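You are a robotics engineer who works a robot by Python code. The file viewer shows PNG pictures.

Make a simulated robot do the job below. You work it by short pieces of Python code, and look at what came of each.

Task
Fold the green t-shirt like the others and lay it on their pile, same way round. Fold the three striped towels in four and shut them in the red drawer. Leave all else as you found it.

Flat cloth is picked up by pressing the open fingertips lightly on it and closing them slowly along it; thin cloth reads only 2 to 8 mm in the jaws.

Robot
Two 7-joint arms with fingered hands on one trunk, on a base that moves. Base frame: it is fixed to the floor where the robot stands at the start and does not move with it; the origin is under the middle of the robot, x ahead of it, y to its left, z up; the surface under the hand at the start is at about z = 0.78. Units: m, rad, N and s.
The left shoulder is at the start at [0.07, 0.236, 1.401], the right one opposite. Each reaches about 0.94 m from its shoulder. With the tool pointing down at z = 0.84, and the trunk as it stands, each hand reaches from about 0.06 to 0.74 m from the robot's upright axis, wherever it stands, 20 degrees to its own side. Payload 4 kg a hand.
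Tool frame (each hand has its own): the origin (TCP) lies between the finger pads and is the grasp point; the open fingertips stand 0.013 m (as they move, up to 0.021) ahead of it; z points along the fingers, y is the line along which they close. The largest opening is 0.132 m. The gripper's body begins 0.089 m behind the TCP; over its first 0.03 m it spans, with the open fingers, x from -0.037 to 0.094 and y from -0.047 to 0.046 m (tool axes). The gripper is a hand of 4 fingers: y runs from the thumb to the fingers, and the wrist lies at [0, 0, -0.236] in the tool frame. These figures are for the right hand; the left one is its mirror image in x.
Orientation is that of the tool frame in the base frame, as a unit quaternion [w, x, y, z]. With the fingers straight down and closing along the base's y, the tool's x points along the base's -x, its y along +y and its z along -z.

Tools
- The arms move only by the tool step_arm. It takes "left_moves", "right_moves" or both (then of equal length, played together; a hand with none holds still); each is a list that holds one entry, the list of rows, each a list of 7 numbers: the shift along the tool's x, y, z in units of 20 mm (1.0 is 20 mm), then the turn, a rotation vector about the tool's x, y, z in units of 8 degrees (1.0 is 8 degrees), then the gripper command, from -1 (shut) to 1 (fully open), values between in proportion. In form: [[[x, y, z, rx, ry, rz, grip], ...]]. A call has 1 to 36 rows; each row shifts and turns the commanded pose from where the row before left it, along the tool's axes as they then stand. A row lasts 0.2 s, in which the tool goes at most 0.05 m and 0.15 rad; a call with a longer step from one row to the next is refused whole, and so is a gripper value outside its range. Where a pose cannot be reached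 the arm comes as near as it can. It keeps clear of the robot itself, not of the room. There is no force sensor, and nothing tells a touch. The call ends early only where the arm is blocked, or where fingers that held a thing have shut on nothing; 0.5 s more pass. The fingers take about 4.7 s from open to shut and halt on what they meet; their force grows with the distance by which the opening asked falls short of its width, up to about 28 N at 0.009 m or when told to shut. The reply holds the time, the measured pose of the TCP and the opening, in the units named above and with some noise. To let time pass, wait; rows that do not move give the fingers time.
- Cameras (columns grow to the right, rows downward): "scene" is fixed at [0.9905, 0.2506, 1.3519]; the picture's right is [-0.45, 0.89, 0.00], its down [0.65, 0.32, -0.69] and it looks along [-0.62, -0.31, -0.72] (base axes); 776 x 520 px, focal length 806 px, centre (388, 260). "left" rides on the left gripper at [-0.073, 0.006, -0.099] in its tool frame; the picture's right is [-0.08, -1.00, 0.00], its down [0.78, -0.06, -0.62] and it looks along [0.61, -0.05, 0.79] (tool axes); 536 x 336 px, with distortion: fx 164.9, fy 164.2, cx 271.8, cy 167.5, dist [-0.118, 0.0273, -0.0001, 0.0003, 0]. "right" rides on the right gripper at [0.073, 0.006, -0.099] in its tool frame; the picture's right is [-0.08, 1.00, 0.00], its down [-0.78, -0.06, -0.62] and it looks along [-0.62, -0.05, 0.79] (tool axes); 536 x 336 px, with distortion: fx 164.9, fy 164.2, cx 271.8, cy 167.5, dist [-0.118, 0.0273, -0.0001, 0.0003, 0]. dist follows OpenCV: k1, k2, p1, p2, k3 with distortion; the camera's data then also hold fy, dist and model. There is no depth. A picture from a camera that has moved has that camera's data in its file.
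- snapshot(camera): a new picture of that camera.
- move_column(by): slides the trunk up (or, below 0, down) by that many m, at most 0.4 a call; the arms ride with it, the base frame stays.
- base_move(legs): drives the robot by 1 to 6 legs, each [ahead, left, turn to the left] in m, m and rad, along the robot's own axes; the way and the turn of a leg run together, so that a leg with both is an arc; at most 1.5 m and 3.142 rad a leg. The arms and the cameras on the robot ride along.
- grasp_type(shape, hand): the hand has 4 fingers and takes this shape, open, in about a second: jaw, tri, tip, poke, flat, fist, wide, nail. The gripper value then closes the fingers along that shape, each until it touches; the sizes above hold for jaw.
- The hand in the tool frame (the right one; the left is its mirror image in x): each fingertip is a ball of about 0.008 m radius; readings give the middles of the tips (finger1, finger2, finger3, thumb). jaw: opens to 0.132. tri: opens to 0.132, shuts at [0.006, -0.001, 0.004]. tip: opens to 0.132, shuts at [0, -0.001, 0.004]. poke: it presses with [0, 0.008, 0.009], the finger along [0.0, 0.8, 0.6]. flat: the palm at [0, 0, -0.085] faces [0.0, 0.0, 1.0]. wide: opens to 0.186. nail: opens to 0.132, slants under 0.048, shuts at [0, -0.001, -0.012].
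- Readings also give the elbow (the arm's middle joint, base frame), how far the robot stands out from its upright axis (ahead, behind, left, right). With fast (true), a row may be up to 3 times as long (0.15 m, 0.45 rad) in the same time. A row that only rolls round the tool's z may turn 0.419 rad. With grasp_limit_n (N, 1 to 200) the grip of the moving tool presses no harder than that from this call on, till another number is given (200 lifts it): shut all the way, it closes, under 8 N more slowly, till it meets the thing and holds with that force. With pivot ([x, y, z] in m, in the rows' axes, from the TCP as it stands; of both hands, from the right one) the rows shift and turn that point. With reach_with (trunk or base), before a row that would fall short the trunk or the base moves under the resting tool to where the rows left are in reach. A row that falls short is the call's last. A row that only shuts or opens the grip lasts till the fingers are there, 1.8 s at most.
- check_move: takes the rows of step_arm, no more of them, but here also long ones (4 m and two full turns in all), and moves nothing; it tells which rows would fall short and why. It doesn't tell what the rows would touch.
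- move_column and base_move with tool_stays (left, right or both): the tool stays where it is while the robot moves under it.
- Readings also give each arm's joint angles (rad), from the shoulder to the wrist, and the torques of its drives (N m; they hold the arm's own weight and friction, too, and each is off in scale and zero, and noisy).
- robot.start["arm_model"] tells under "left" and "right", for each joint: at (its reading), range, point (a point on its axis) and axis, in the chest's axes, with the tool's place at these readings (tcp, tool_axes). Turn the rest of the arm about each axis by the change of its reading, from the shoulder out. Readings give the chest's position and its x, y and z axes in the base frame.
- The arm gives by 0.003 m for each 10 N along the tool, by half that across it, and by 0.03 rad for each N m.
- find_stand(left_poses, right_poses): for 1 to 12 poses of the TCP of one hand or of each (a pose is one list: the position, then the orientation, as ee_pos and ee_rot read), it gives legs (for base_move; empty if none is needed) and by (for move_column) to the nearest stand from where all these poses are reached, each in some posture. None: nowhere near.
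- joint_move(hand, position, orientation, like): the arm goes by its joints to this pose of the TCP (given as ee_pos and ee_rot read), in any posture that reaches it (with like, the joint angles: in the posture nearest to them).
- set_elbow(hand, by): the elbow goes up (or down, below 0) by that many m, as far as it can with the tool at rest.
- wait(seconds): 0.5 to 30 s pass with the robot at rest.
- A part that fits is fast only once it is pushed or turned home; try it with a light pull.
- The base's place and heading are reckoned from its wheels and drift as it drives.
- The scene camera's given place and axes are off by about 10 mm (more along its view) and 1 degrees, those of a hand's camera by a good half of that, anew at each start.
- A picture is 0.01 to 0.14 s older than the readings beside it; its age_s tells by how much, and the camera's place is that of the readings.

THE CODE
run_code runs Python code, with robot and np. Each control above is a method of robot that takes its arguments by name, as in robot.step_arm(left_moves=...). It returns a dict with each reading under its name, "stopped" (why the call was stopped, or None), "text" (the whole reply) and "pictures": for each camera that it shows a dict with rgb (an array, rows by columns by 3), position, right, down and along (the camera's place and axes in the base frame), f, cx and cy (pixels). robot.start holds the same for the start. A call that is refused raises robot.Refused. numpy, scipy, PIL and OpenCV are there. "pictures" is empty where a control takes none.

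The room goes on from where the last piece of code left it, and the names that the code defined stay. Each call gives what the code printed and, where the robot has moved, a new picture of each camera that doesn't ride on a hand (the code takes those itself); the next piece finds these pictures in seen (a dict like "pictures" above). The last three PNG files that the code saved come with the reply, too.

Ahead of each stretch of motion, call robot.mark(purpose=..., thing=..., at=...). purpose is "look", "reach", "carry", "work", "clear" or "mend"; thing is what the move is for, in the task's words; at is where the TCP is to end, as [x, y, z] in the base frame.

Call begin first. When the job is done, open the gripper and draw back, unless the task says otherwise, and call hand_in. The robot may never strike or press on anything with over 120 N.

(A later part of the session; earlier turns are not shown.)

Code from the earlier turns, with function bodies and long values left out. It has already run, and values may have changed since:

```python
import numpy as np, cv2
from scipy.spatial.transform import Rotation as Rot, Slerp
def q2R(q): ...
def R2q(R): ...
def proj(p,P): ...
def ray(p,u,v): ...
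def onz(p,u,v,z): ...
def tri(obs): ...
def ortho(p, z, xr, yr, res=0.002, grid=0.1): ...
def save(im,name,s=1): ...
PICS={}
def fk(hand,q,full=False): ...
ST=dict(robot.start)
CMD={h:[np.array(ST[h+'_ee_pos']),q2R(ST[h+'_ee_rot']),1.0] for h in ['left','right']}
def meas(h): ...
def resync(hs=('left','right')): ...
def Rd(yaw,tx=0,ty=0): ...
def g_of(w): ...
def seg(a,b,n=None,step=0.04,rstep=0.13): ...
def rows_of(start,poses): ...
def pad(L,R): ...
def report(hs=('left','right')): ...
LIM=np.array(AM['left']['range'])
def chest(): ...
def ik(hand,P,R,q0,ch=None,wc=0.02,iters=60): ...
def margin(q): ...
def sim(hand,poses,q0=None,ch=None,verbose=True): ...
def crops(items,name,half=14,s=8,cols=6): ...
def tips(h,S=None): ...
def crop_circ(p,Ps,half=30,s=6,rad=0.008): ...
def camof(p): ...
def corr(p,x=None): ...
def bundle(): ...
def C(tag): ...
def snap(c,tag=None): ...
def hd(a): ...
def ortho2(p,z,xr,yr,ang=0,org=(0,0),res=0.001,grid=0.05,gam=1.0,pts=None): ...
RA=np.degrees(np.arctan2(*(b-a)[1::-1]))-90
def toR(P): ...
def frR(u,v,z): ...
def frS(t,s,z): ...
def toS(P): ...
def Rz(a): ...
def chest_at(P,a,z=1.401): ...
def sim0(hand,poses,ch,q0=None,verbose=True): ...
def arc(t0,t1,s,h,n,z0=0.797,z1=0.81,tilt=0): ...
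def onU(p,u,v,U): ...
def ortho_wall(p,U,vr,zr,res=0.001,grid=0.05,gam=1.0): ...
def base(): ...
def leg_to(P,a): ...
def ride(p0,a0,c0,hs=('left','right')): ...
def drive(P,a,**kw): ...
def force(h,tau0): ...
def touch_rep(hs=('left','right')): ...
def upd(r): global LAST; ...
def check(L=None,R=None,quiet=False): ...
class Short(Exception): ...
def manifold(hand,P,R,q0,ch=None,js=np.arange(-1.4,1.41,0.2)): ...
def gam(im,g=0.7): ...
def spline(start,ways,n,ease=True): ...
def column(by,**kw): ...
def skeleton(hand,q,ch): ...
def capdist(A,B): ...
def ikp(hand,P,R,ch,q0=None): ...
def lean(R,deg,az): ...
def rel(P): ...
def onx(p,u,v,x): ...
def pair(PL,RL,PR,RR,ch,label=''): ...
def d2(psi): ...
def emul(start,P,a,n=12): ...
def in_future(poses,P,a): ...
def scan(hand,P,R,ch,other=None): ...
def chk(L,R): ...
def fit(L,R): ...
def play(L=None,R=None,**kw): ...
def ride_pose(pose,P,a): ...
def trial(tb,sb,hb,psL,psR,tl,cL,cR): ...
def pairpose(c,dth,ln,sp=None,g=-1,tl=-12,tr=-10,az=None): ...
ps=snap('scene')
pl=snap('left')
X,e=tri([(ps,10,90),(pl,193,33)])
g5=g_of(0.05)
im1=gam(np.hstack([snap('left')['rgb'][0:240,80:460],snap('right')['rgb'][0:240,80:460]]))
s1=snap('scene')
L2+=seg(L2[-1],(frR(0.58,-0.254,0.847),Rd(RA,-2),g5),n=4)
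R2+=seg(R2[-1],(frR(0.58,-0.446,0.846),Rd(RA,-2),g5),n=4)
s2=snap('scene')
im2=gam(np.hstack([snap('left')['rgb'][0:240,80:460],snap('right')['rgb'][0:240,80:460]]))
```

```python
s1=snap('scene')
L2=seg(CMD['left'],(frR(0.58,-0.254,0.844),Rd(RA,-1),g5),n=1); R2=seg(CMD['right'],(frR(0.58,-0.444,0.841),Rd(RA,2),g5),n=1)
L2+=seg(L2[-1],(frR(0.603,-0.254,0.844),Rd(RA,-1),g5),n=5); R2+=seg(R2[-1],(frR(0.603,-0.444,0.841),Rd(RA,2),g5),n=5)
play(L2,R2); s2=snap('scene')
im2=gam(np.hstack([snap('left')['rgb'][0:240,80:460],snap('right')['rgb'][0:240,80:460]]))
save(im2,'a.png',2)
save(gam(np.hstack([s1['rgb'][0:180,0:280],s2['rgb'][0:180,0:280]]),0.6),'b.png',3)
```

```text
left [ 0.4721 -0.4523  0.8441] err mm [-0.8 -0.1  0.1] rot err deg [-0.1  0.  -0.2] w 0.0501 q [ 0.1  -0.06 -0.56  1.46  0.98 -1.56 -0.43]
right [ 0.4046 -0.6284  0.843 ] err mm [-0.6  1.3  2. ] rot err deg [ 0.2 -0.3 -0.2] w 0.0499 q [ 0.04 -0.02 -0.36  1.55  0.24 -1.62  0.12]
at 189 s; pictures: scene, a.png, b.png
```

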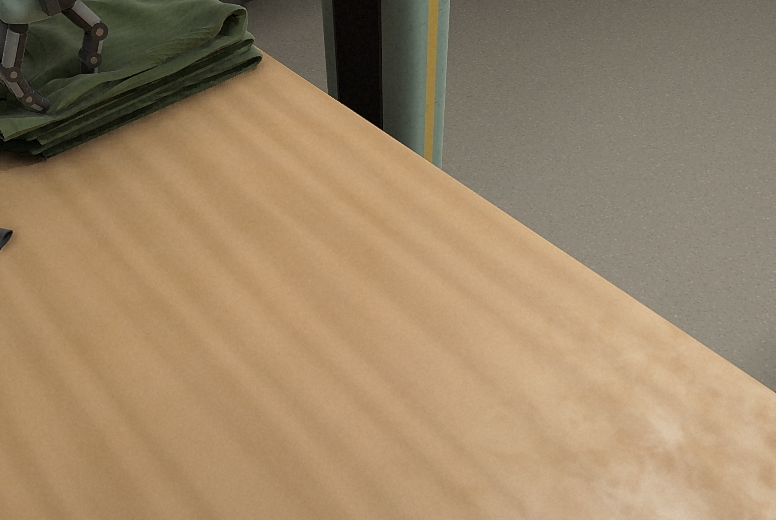

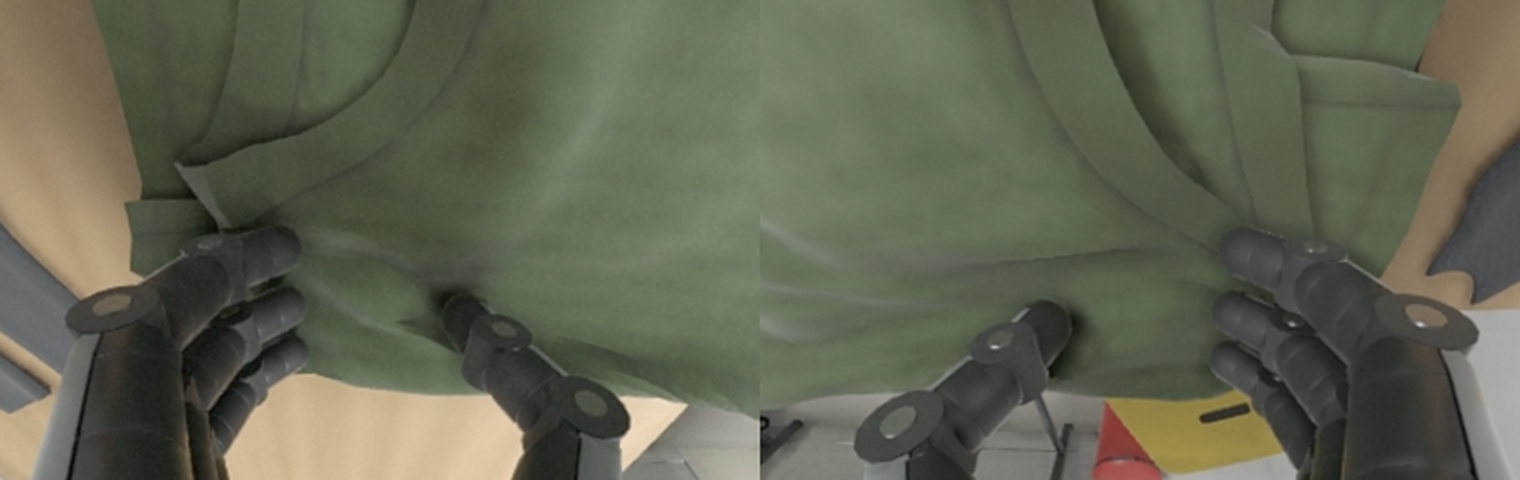

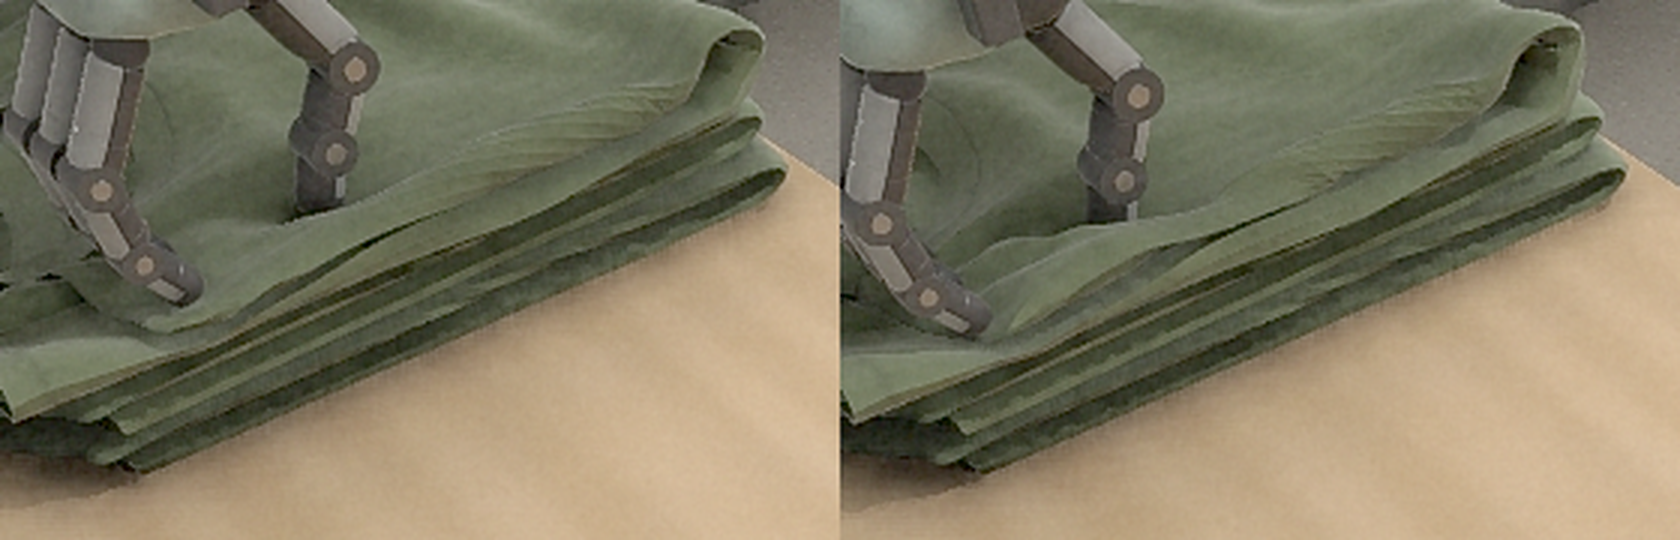

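```python
robot.mark(purpose='clear',thing='green t-shirt on its pile',at=[float(v) for v in frR(0.60,-0.254,1.0)])
g7=g_of(0.07)
L2=spline(CMD['left'],[(frR(0.60,-0.254,0.885),Rd(RA,-3),g5),(frR(0.60,-0.25,1.02),Rd(RA,-28),g7)],8)
R2=spline(CMD['right'],[(frR(0.60,-0.446,0.885),Rd(RA,-3),g5),(frR(0.60,-0.47,1.02),Rd(RA,-28),g7)],8)
play(L2,R2)
ps=snap('scene','scene8');pl=snap('left','left8');pr=snap('right','right8')
save(gam(np.hstack([pl['rgb'],pr['rgb']])),'a.png',1.6)
save(np.hstack([ortho2(p,0.84,(0.28,0.78),(-0.55,-0.12),RA,res=0.0007,gam=0.65) for p in(ps,pl,pr)]),'b.png')
save(gam(ps['rgb'][0:260,0:390],0.6),'c.png',3)
```

```text
left [ 0.4717 -0.4479  1.0197] err mm [ 0.2 -0.5 -0.3] rot err deg [-0.3 -0.1  0.3] w 0.0683 q [ 0.5   0.55 -1.39  2.17  1.05 -1.68  0.37]
right [ 0.393  -0.6524  1.0203] err mm [-0.2  0.5  0.3] rot err deg [ 0.  -0.   0.2] w 0.0686 q [-0.02  0.48 -0.69  2.26  0.3  -1.58  0.51]
at 191 s; pictures: scene, a.png, b.png, c.png
```

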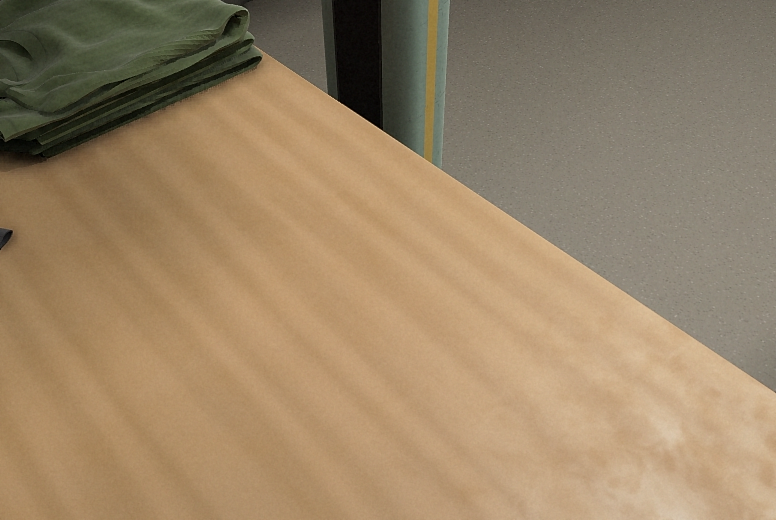

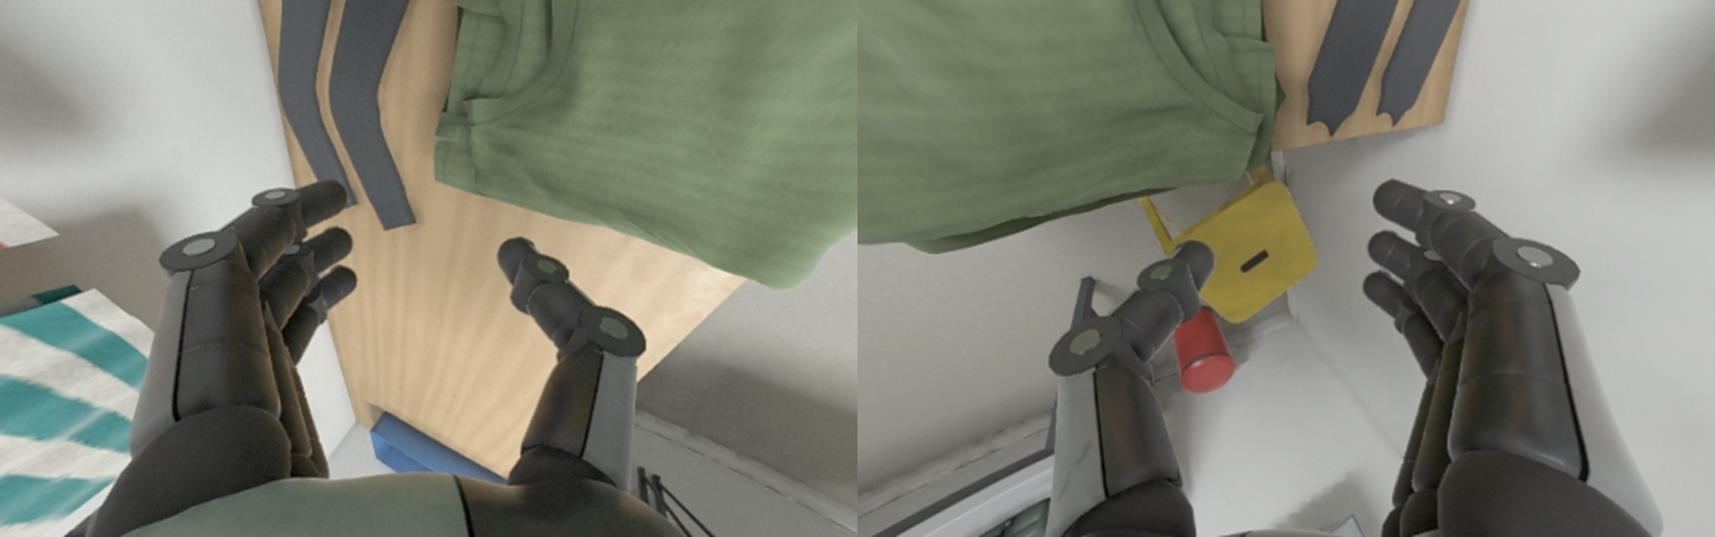

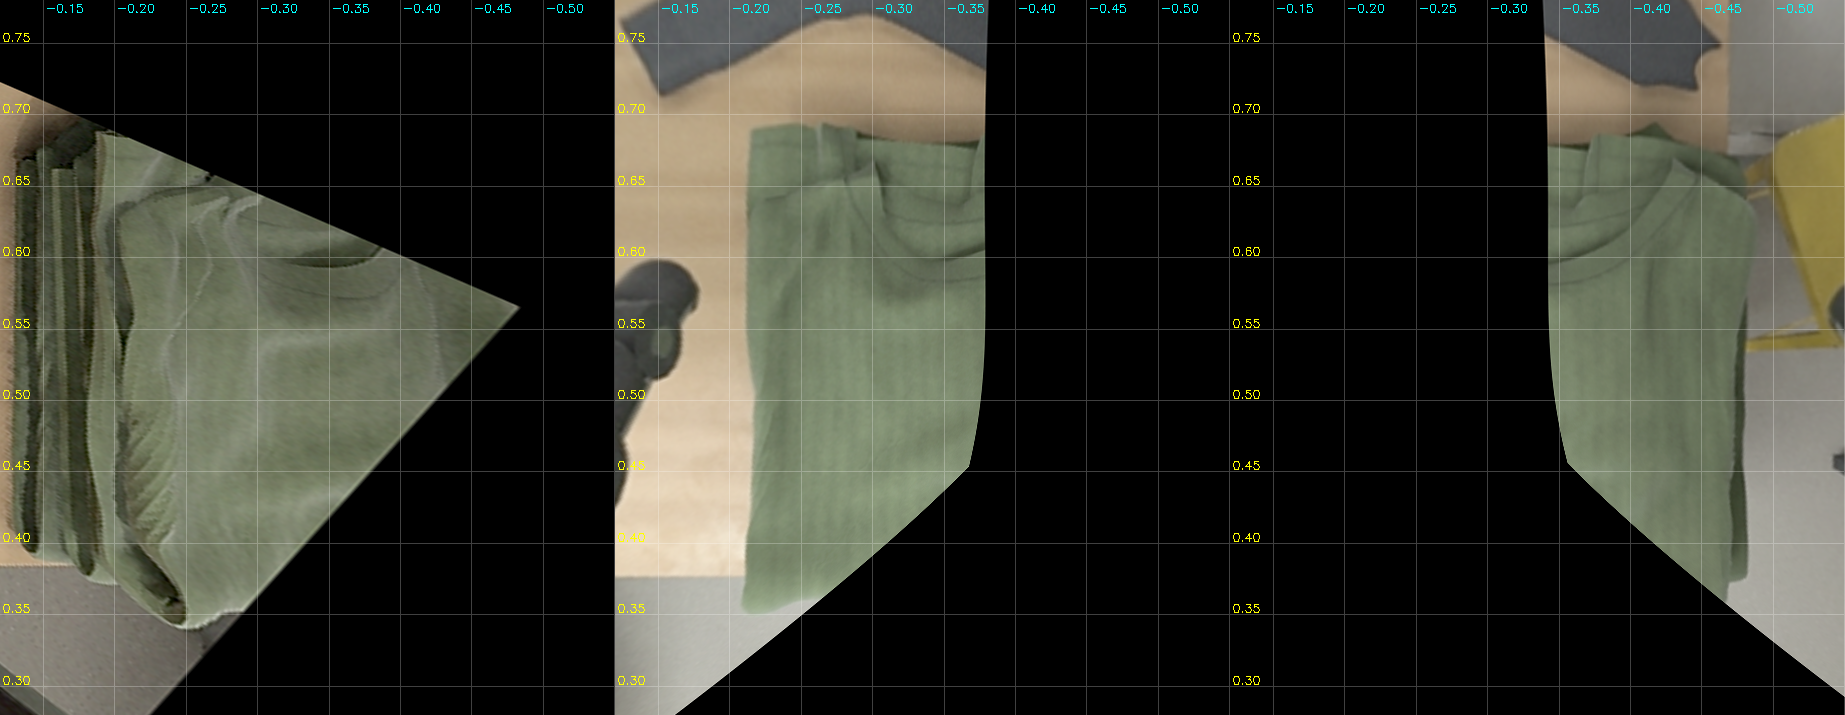

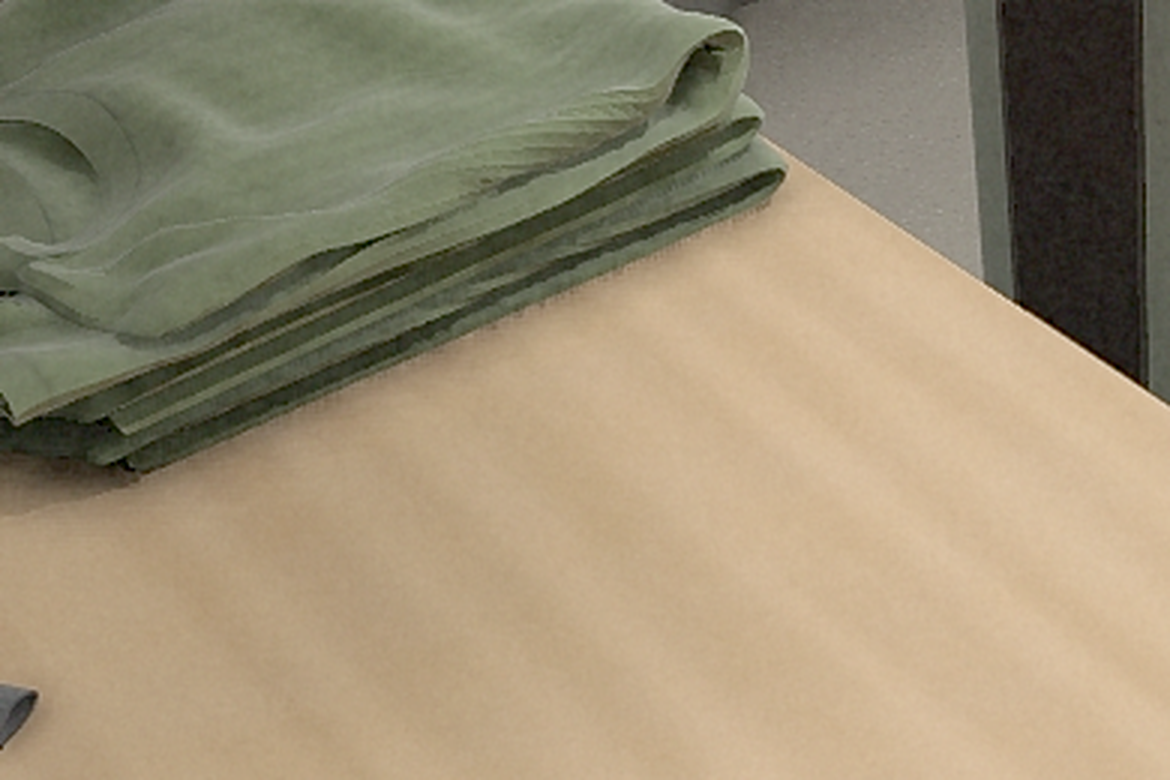

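```python
print(toR(tri([(C('left7'),232.5,110.6),(C('left8'),37.5,146)])[0]))
robot.mark(purpose='reach',thing='red striped towel, corners of its front hem',at=[float(v) for v in frR(0.96,-0.25,1.10)])
L2=spline(CMD['left'],[(frR(0.72,-0.25,1.12),Rd(RA,-105),g7)],12)
R2=spline(CMD['right'],[(frR(0.72,-0.48,1.12),Rd(RA,-105),g7)],12)
play(L2,R2)
snap('left','left9');snap('right','right9')
column(-0.10)
pl=snap('left','left10');pr=snap('right','right10')
save(np.vstack([np.hstack([PICS['left9']['rgb'],PICS['right9']['rgb']]),np.hstack([pl['rgb'],pr['rgb']])]),'a.png',1.6)
```

```text
[ 0.904 -0.197  1.102]
left hand would fall short: row 10, 11, 12 (row 10: joint 3, 6 at its end (1 is at the shoulder); short by 0.005 m and 0.07 rad; another posture of the arm reaches the last pose; with reach_with the robot looks for a place from which the rows are in reach)
right hand would fall short: row 8, 9, 10, 11, 12 (row 8: joint 3, 7 at its end (1 is at the shoulder); short by 0.007 m and 0.07 rad; another posture of the arm reaches the last pose; with reach_with the robot looks for a place from which the rows are in reach)
Traceback (most recent call last):
  File "code80", line 6, in <module>
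    play(L2,R2)
    ~~~~^^^^^^^
  File "code59", line 15, in play
    L,R=fit(L,R); return _play(L,R,**kw)
                         ~~~~~^^^^^^^^^^
  File "code20", line 20, in play
    if chk and not check(L and L[i:i+36],R and R[i:i+36],True): raise Short('check failed')
                                                                ^^^^^^^^^^^^^^^^^^^^^^^^^^^
Short: check failed
at 191 s; pictures: scene
```

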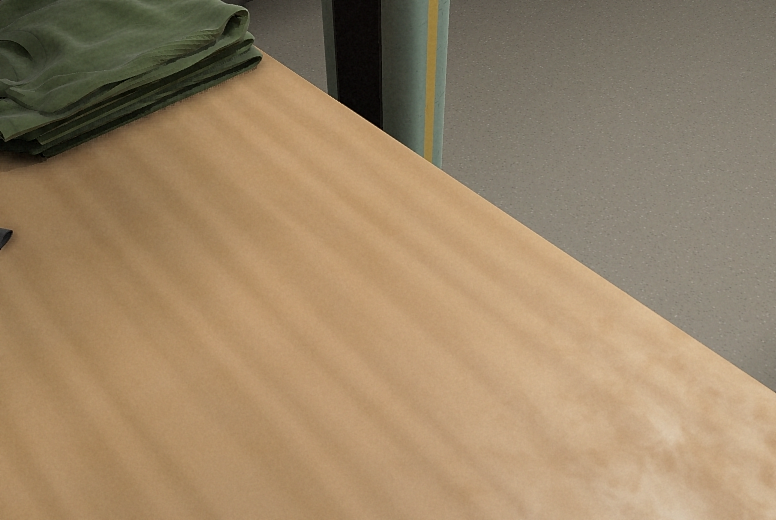

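```python
crops([('left7',232.5,110.6),('left8',37.5,146),('right6',168,124),('right6',70,131),('right7',249,258),('right6',141,267),('left7',75,134),('right1',291,247),('right1',311,262),('right7',229,265),('right7',237,235),('right6',174,141)],'c.png',half=20,s=6)
for U_,z_,pit in[(0.76,1.10,-105),(0.78,1.05,-100),(0.75,1.02,-90),(0.78,1.08,-120)]:
    L2=spline(CMD['left'],[(frR(U_,-0.235,z_),Rd(RA,pit),g7)],14)
    R2=spline(CMD['right'],[(frR(U_,-0.48,z_),Rd(RA,pit),g7)],14)
    print(U_,z_,pit,chk(L2,R2))
print(ST['left_elbow'],ST['right_elbow'])
```

```text
0.76 1.1 -105 [('left ', 'row 11, 12, 13, 14 (row 11: joint 3, 7 at its end (1 is at the shoulder); short by 0.007 m')]
0.78 1.05 -100 [('left ', 'row 10, 11, 12, 13, 14 (row 10: joint 3, 7 at its end (1 is at the shoulder); short by 0.0')]
0.75 1.02 -90 [('left ', 'row 11, 12, 13 (row 11: joint 3, 7 at its end (1 is at the shoulder); short by 0.006 m and')]
0.78 1.08 -120 [('left ', 'row 9, 10, 11, 12, 13, 14 (row 9: joint 3, 7 at its end (1 is at the shoulder); short by 0')]
[0.374, -0.0829, 1.1779] [-0.027, -0.7531, 1.133]
at 191 s; pictures: scene, c.png
```

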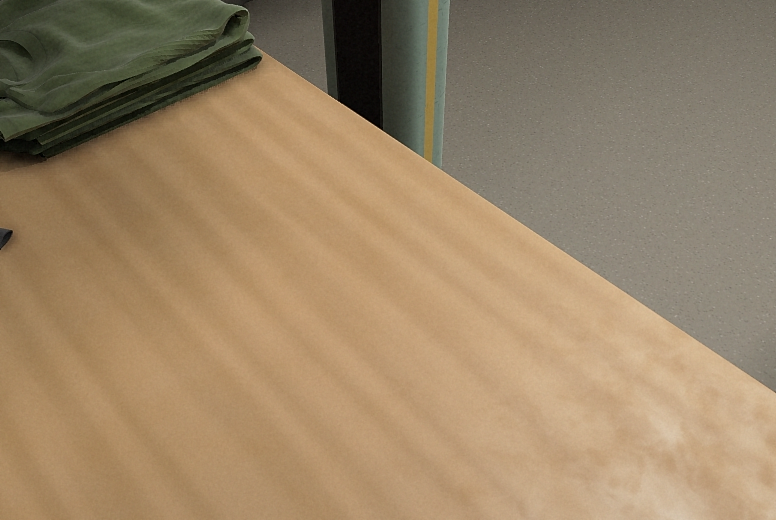

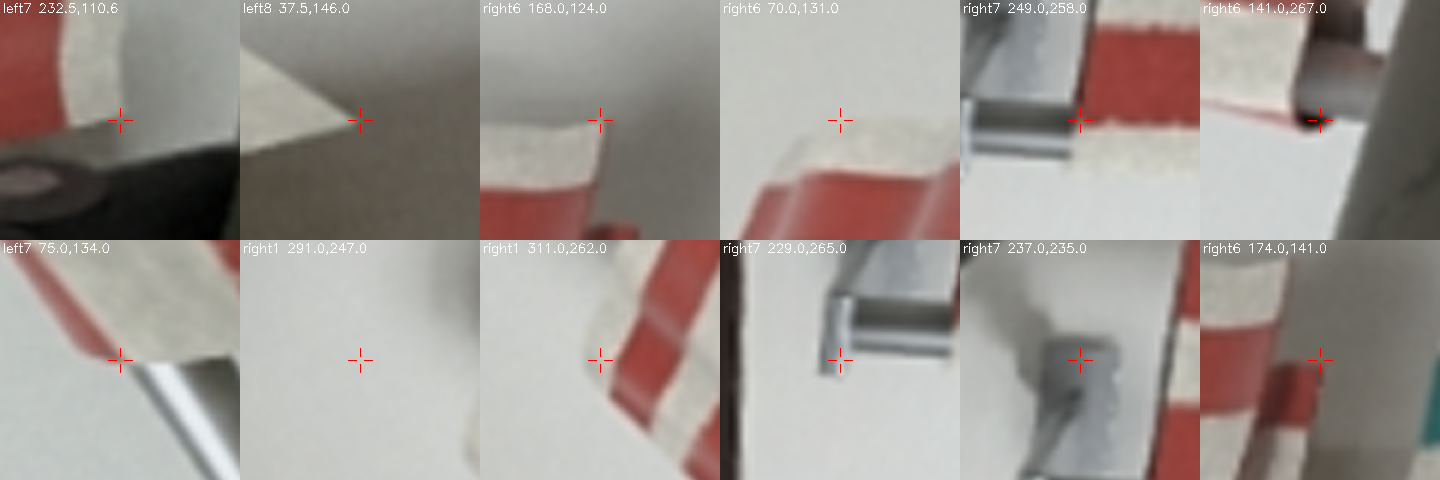

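```python
def elbow(h,by):
    r=robot.set_elbow(hand=h,by=by); upd(r); print(h,'elbow',ST[h+'_elbow'],np.round(ST[h+'_joint angles'],2),r['stopped'])
elbow('left',-0.15)
for U_,z_,pit in[(0.76,1.12,-110),(0.76,1.10,-100)]:
    L2=spline(CMD['left'],[(frR(U_,-0.235,z_),Rd(RA,pit),g7)],14)
    R2=spline(CMD['right'],[(frR(U_,-0.47,z_),Rd(RA,pit),g7)],14)
    res=chk(L2,R2); print(U_,z_,pit,res)
    if not res: break
if not res:
    play(L2,R2)
    snap('left','left9');snap('right','right9')
    column(-0.10)
    pl=snap('left','left10');pr=snap('right','right10')
    save(np.vstack([np.hstack([PICS['left9']['rgb'],PICS['right9']['rgb']]),np.hstack([pl['rgb'],pr['rgb']])]),'a.png',1.6)
```

```text
left elbow [0.2218, -0.111, 1.111] [-0.01  0.26 -0.52  2.19 -0.61 -1.64  1.18] None
0.76 1.12 -110 [('left ', 'row 11, 12, 13, 14 (row 11: joint 3, 7 at its end (1 is at the shoulder); short by 0.008 m'), ('right', 'row 9, 10, 11, 12, 13, 14 (row 9: joint 3, 7 at its end (1 is at the shoulder); short by 0')]
0.76 1.1 -100 [('left ', 'row 12, 13 (row 12: joint 3, 7 at its end (1 is at the shoulder); short by 0.007 m and 0.0')]
at 193 s; pictures: scene
```

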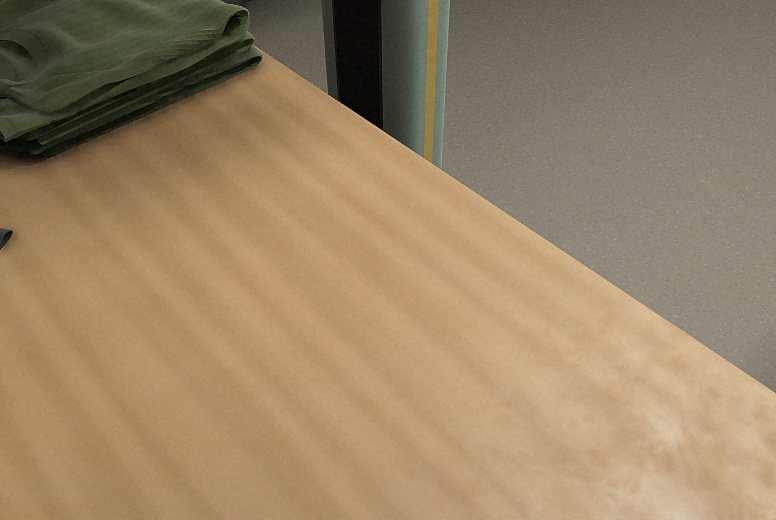

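```python
def simdls(hand,poses,q0=None,ch=None):
    cp,Cc=ch or (np.array(ST['chest position']),Rz(base()[1])); q=np.array(ST[hand+'_joint angles'] if q0 is None else q0,float); out=[]
    for P,R,g in poses:
        Pc=Cc.T@(P-cp); Rc=Cc.T@R
        for it in range(12):
            p,Rt,pts,axs=fk(hand,q,True); e=np.r_[Pc-p,0.3*Rot.from_matrix(Rc@Rt.T).as_rotvec()]
            J=np.r_[np.cross(axs,p-pts).T,0.3*axs.T]; dq=J.T@np.linalg.solve(J@J.T+1e-4*np.eye(6),e)
            q=np.clip(q+dq*min(1,0.2/max(1e-9,np.abs(dq).max())),LIM[:,0],LIM[:,1])
        out.append(q.copy())
    return np.array(out)
for toe in(20,30,40):
    L2=spline(CMD['left'],[(frR(0.66,-0.245,1.04),Rd(RA-toe,-50),g7),(frR(0.76,-0.235,1.11),Rd(RA,-110),g7)],16)
    R2=spline(CMD['right'],[(frR(0.66,-0.47,1.04),Rd(RA+toe*0.8,-50),g7),(frR(0.76,-0.47,1.11),Rd(RA,-110),g7)],16)
    print(toe,chk(L2,R2),np.round(simdls('left',L2)[-1],2),np.round(simdls('right',R2)[-1],2))
```

```text
20 [] [ 0.46  0.35 -1.52  1.35  1.46 -0.08  0.57] [-0.13  0.05 -0.4   1.59  0.42  0.46  0.05]
30 [] [ 0.1   0.23 -0.89  1.48  0.97  0.3   0.31] [-0.17 -0.4   0.2   1.59 -0.42  0.46 -0.44]
40 [] [-0.14 -0.05 -0.37  1.56  0.35  0.49 -0.05] [-0.17 -0.4   0.21  1.59 -0.43  0.46 -0.45]
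at 193 s; pictures: scene
```

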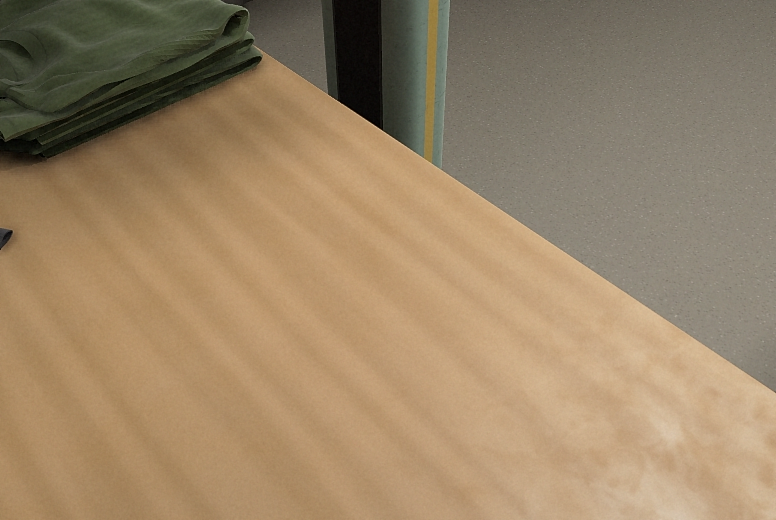

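```python
L2=spline(CMD['left'],[(frR(0.66,-0.245,1.04),Rd(RA-36,-50),g7),(frR(0.76,-0.235,1.11),Rd(RA,-110),g7)],16)
R2=spline(CMD['right'],[(frR(0.66,-0.47,1.04),Rd(RA+17,-50),g7),(frR(0.76,-0.47,1.11),Rd(RA,-110),g7)],16)
play(L2,R2)
snap('left','left9');snap('right','right9')
column(-0.10)
pl=snap('left','left10');pr=snap('right','right10')
save(np.vstack([np.hstack([PICS['left9']['rgb'],PICS['right9']['rgb']]),np.hstack([pl['rgb'],pr['rgb']])]),'a.png',1.6)
```

```text
left [ 0.6268 -0.4898  1.1102] err mm [0.4 0.6 0.2] rot err deg [-0.2 -0.3  0.1] w 0.0689 q [-0.06  0.09 -0.6   1.54  0.65  0.44  0.12]
right [ 0.5431 -0.7083  1.1103] err mm [0.4 1.6 0.3] rot err deg [-0.1 -0.1  0.2] w 0.069 q [-0.16 -0.   -0.32  1.61  0.3   0.48 -0.02]
chest [0.028, -0.3685, 1.3505]
at 199 s; pictures: scene, a.png
```

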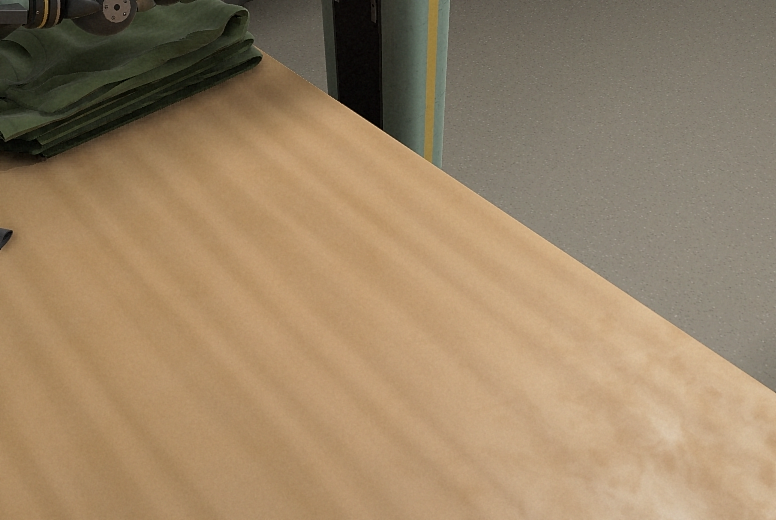

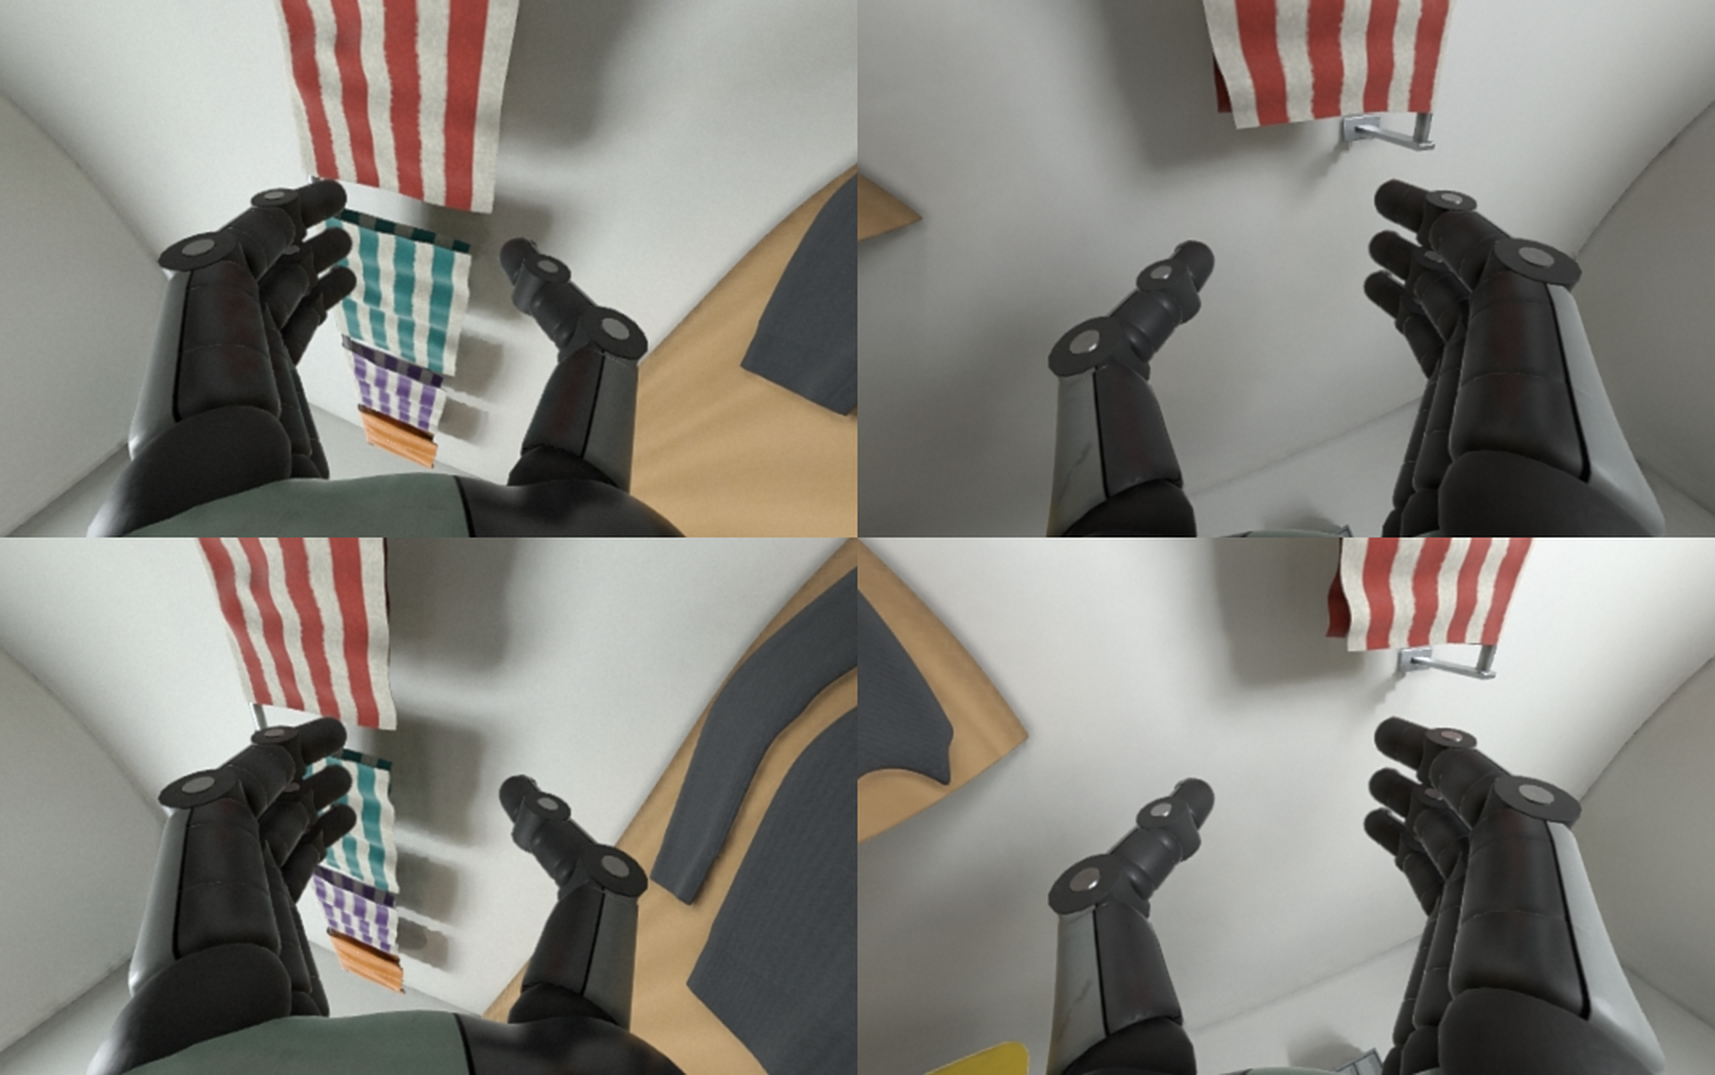

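```python
Fs={'redL':[('left9',307,133),('left10',247.5,120),('left7',232.5,110.6),('left8',37.5,146)],
'redR':[('right9',237.5,80),('right10',308,71)],
'redRback':[('right9',226,70),('right10',293.5,62)],
'redtopR':[('right9',360,71),('right10',400,66)],
'redtopL':[('left9',190,110),('left10',155,103.5)],
'tealR':[('left9',293,158.5),('left10',244.5,145)],
'tealRback':[('left9',293.5,152),('left10',244.5,139.5)],
'tealL':[('left9',285,235),('left10',249.5,222)],
'purR':[('left9',277,243),('left10',246,229)],
'railend':[('right9',358,92),('right10',396,86)],
}
crops([o for v in Fs.values() for o in v],'c.png',half=12,s=10)
for k,v in Fs.items():
    X,e=tri([(C(t),u,w) for t,u,w in v]); print(k,toR(X),e)
```

```text
redL [ 0.907 -0.195  1.1  ] [array([-1.2, -0.7]), array([ 0.3, -0.2]), array([ 0.1, -1.1]), array([4.6, 1.7])]
redR [ 0.892 -0.432  1.12 ] [array([0.1, 0.5]), array([ 0. , -0.5])]
redRback [ 0.92  -0.421  1.111] [array([0.1, 0.5]), array([ 0. , -0.5])]
redtopR [ 0.9   -0.438  1.324] [array([ 0.1, -0.8]), array([0.1, 0.6])]
redtopL [ 0.909 -0.19   1.329] [array([ 0.1, -0.1]), array([0.1, 0.1])]
tealR [ 0.918 -0.135  1.114] [array([ 0.1, -0.5]), array([-0.1,  0.5])]
tealRback [ 0.923 -0.145  1.116] [array([ 0. , -0.2]), array([-0. ,  0.2])]
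tealL [0.892 0.083 1.092] [array([ 0. , -0.1]), array([-0.,  0.])]
purR [0.896 0.142 1.108] [array([ 0.4, -1. ]), array([-0.4,  0.9])]
railend [ 0.896 -0.473  1.325] [array([ 0.1, -0.2]), array([0.1, 0.1])]
at 199 s; pictures: c.png
```

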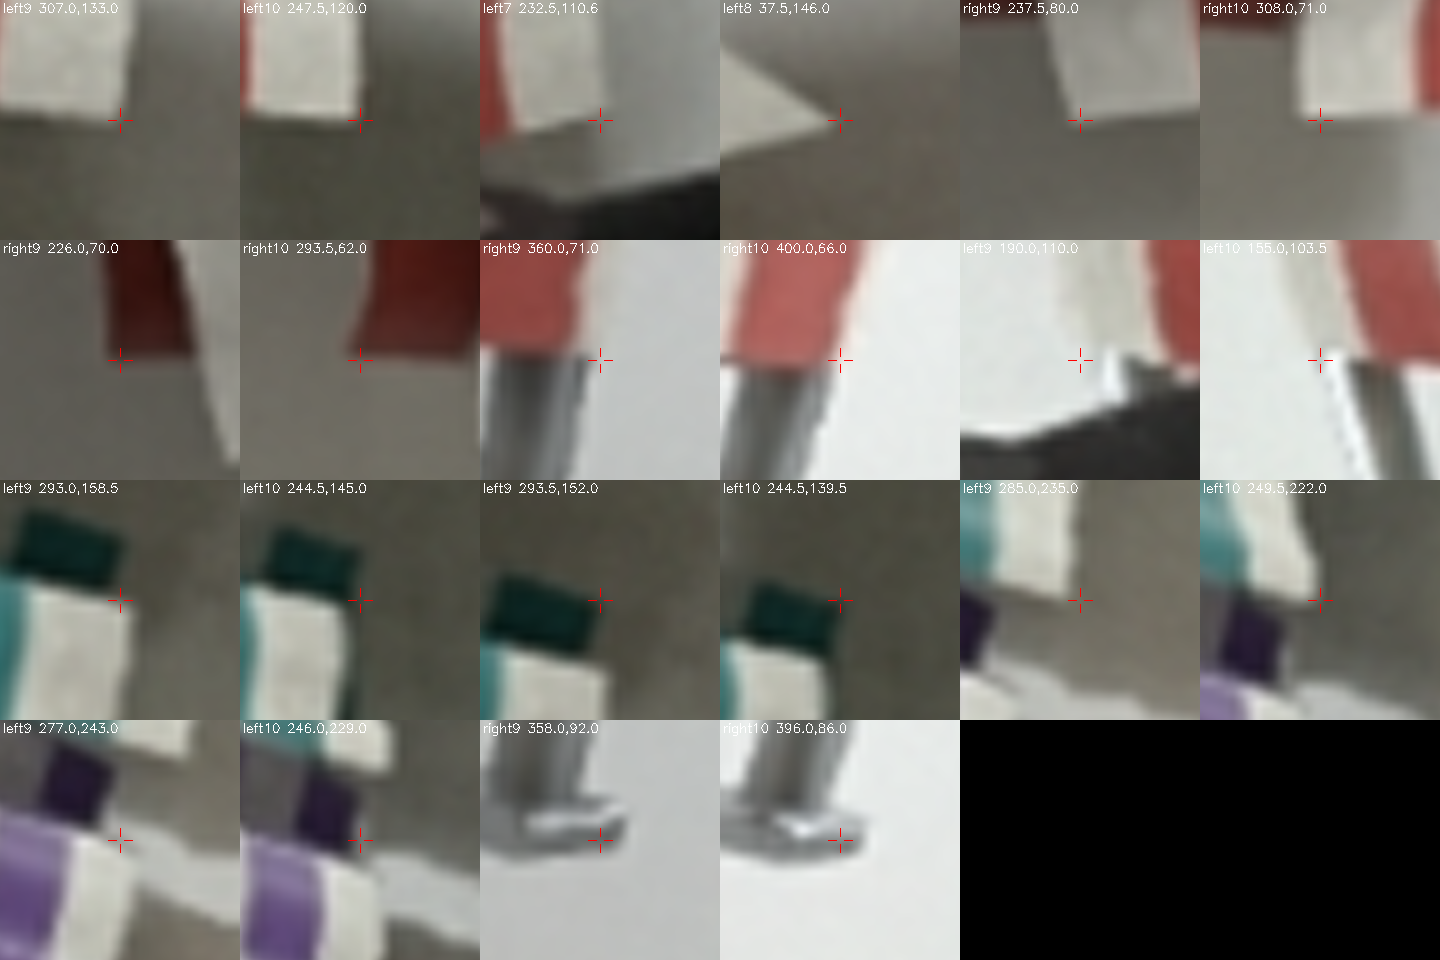

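```python
for k,v in {'redR':[('right9',237,80.5),('right10',306,71)],'back':[('right9',224.7,70),('right10',292.3,61.5)],'redL':[('left9',307.3,133),('left10',247.2,120)]}.items():
    X,e=tri([(C(t),u,w) for t,u,w in v]); print(k,toR(X),e)
g6=g_of(0.06); TH=np.array([0,-0.039,0.003])
def at_thumb(P,R,g=g6): return (np.array(P)-R@TH,R,g)
RLg,RRg=Rd(RA-12,-130),Rd(RA+12,-130)
l1=at_thumb(frR(0.90,-0.217,1.075),RLg); r1=at_thumb(frR(0.895,-0.413,1.088),RRg)
L2=spline(CMD['left'],[l1],7); R2=spline(CMD['right'],[r1],7)
play(L2,R2)
pl=snap('left','left11');pr=snap('right','right11')
save(gam(np.hstack([pl['rgb'][0:240,120:420],pr['rgb'][0:240,120:420]])),'a.png',2.8)
```

```text
redR [ 0.898 -0.432  1.12 ] [array([0.1, 0.2]), array([ 0. , -0.2])]
back [ 0.92 -0.42  1.11] [array([0.1, 0.3]), array([ 0. , -0.3])]
redL [ 0.899 -0.199  1.097] [array([0., 0.]), array([ 0., -0.])]
left [ 0.7397 -0.508   1.1031] err mm [-0.9  0.6  0.2] rot err deg [-0.  -0.1 -0.1] w 0.0603 q [ 0.32  0.1  -0.49  1.16  0.47  0.78  0.38]
right [ 0.6623 -0.6991  1.1171] err mm [0.2 1.5 1.2] rot err deg [-0.  -0.1  0.2] w 0.0606 q [ 0.27 -0.03 -0.32  1.23  0.16  0.77  0.09]
at 201 s; pictures: scene, a.png
```

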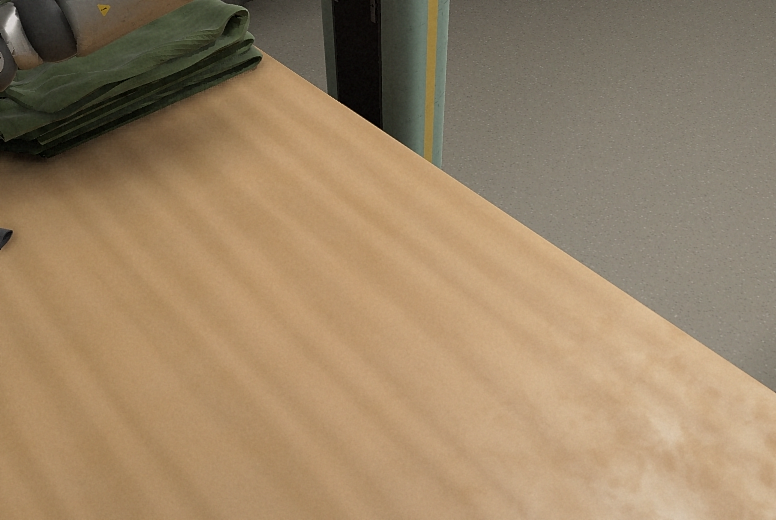

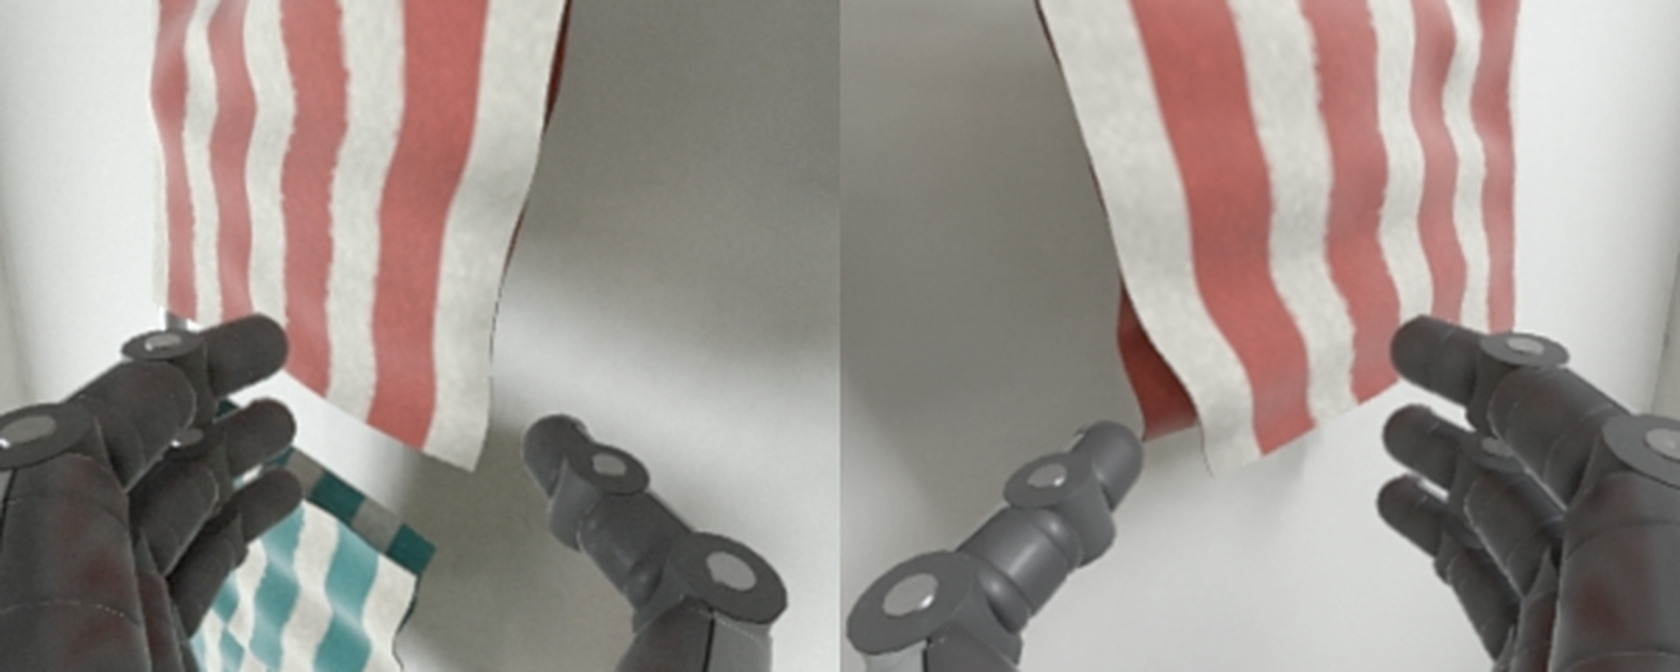

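```python
for k,v in {'redR':[('right9',237,80.5),('right10',306,71),('right11',252,169)],'back':[('right9',224.7,70),('right10',292.3,61.5),('right11',228,157)],'redL':[('left9',307.3,133),('left10',247.2,120),('left11',289.2,167.6)]}.items():
    X,e=tri([(C(t),u,w) for t,u,w in v]); print(k,toR(X),e)
for u,v in[(289.2,167.6),(293,150),(295,130),(299,105),(308,70)]: print('L',toR(onz(C('left11'),u,v,1.098)))
for u,v in[(252,169),(247,155),(245,143),(235,125),(221,105),(215,75)]: print('R',toR(onz(C('right11'),u,v,1.118)))
for h in('left','right'): print(toR(tips(h)[3]))
```

```text
redR [ 0.9   -0.433  1.12 ] [array([-0.1,  0.2]), array([-0.6, -0.2]), array([ 1.1, -0.3])]
back [ 0.921 -0.42   1.109] [array([-0.1,  0.3]), array([-0.2, -0.2]), array([ 0.6, -0.3])]
redL [ 0.9   -0.198  1.097] [array([ 0. , -0.2]), array([ 0.3, -0.1]), array([-0.6,  0.4])]
L [ 0.903 -0.197  1.098]
L [ 0.9   -0.216  1.098]
L [ 0.894 -0.234  1.098]
L [ 0.889 -0.253  1.098]
L [ 0.889 -0.275  1.098]
R [ 0.897 -0.431  1.118]
R [ 0.899 -0.417  1.118]
R [ 0.895 -0.406  1.118]
R [ 0.904 -0.391  1.118]
R [ 0.919 -0.374  1.118]
R [ 0.912 -0.351  1.118]
[ 0.9   -0.217  1.075]
[ 0.896 -0.411  1.089]
at 201 s; pictures: none, as the robot has not moved
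```

```python
l1=at_thumb(frR(0.909,-0.217,1.085),RLg); r1=at_thumb(frR(0.906,-0.413,1.100),RRg)
l2=at_thumb(frR(0.909,-0.217,1.113),RLg); r2=at_thumb(frR(0.907,-0.413,1.133),RRg)
play(spline(CMD['left'],[l1,l2],5),spline(CMD['right'],[r1,r2],5))
pl=snap('left');pr=snap('right')
save(gam(np.hstack([pl['rgb'][0:240,120:420],pr['rgb'][0:240,120:420]])),'a.png',2.8)
```

```text
left [ 0.7489 -0.5107  1.1411] err mm [-0.1  1.1  0.2] rot err deg [-0. -0. -0.] w 0.0603 q [ 0.34  0.13 -0.5   1.26  0.45  0.67  0.36]
right [ 0.6741 -0.7036  1.1615] err mm [0.8 1.2 0.6] rot err deg [0.  0.  0.1] w 0.0606 q [ 0.3  -0.02 -0.32  1.32  0.15  0.65  0.08]
at 204 s; pictures: scene, a.png
```

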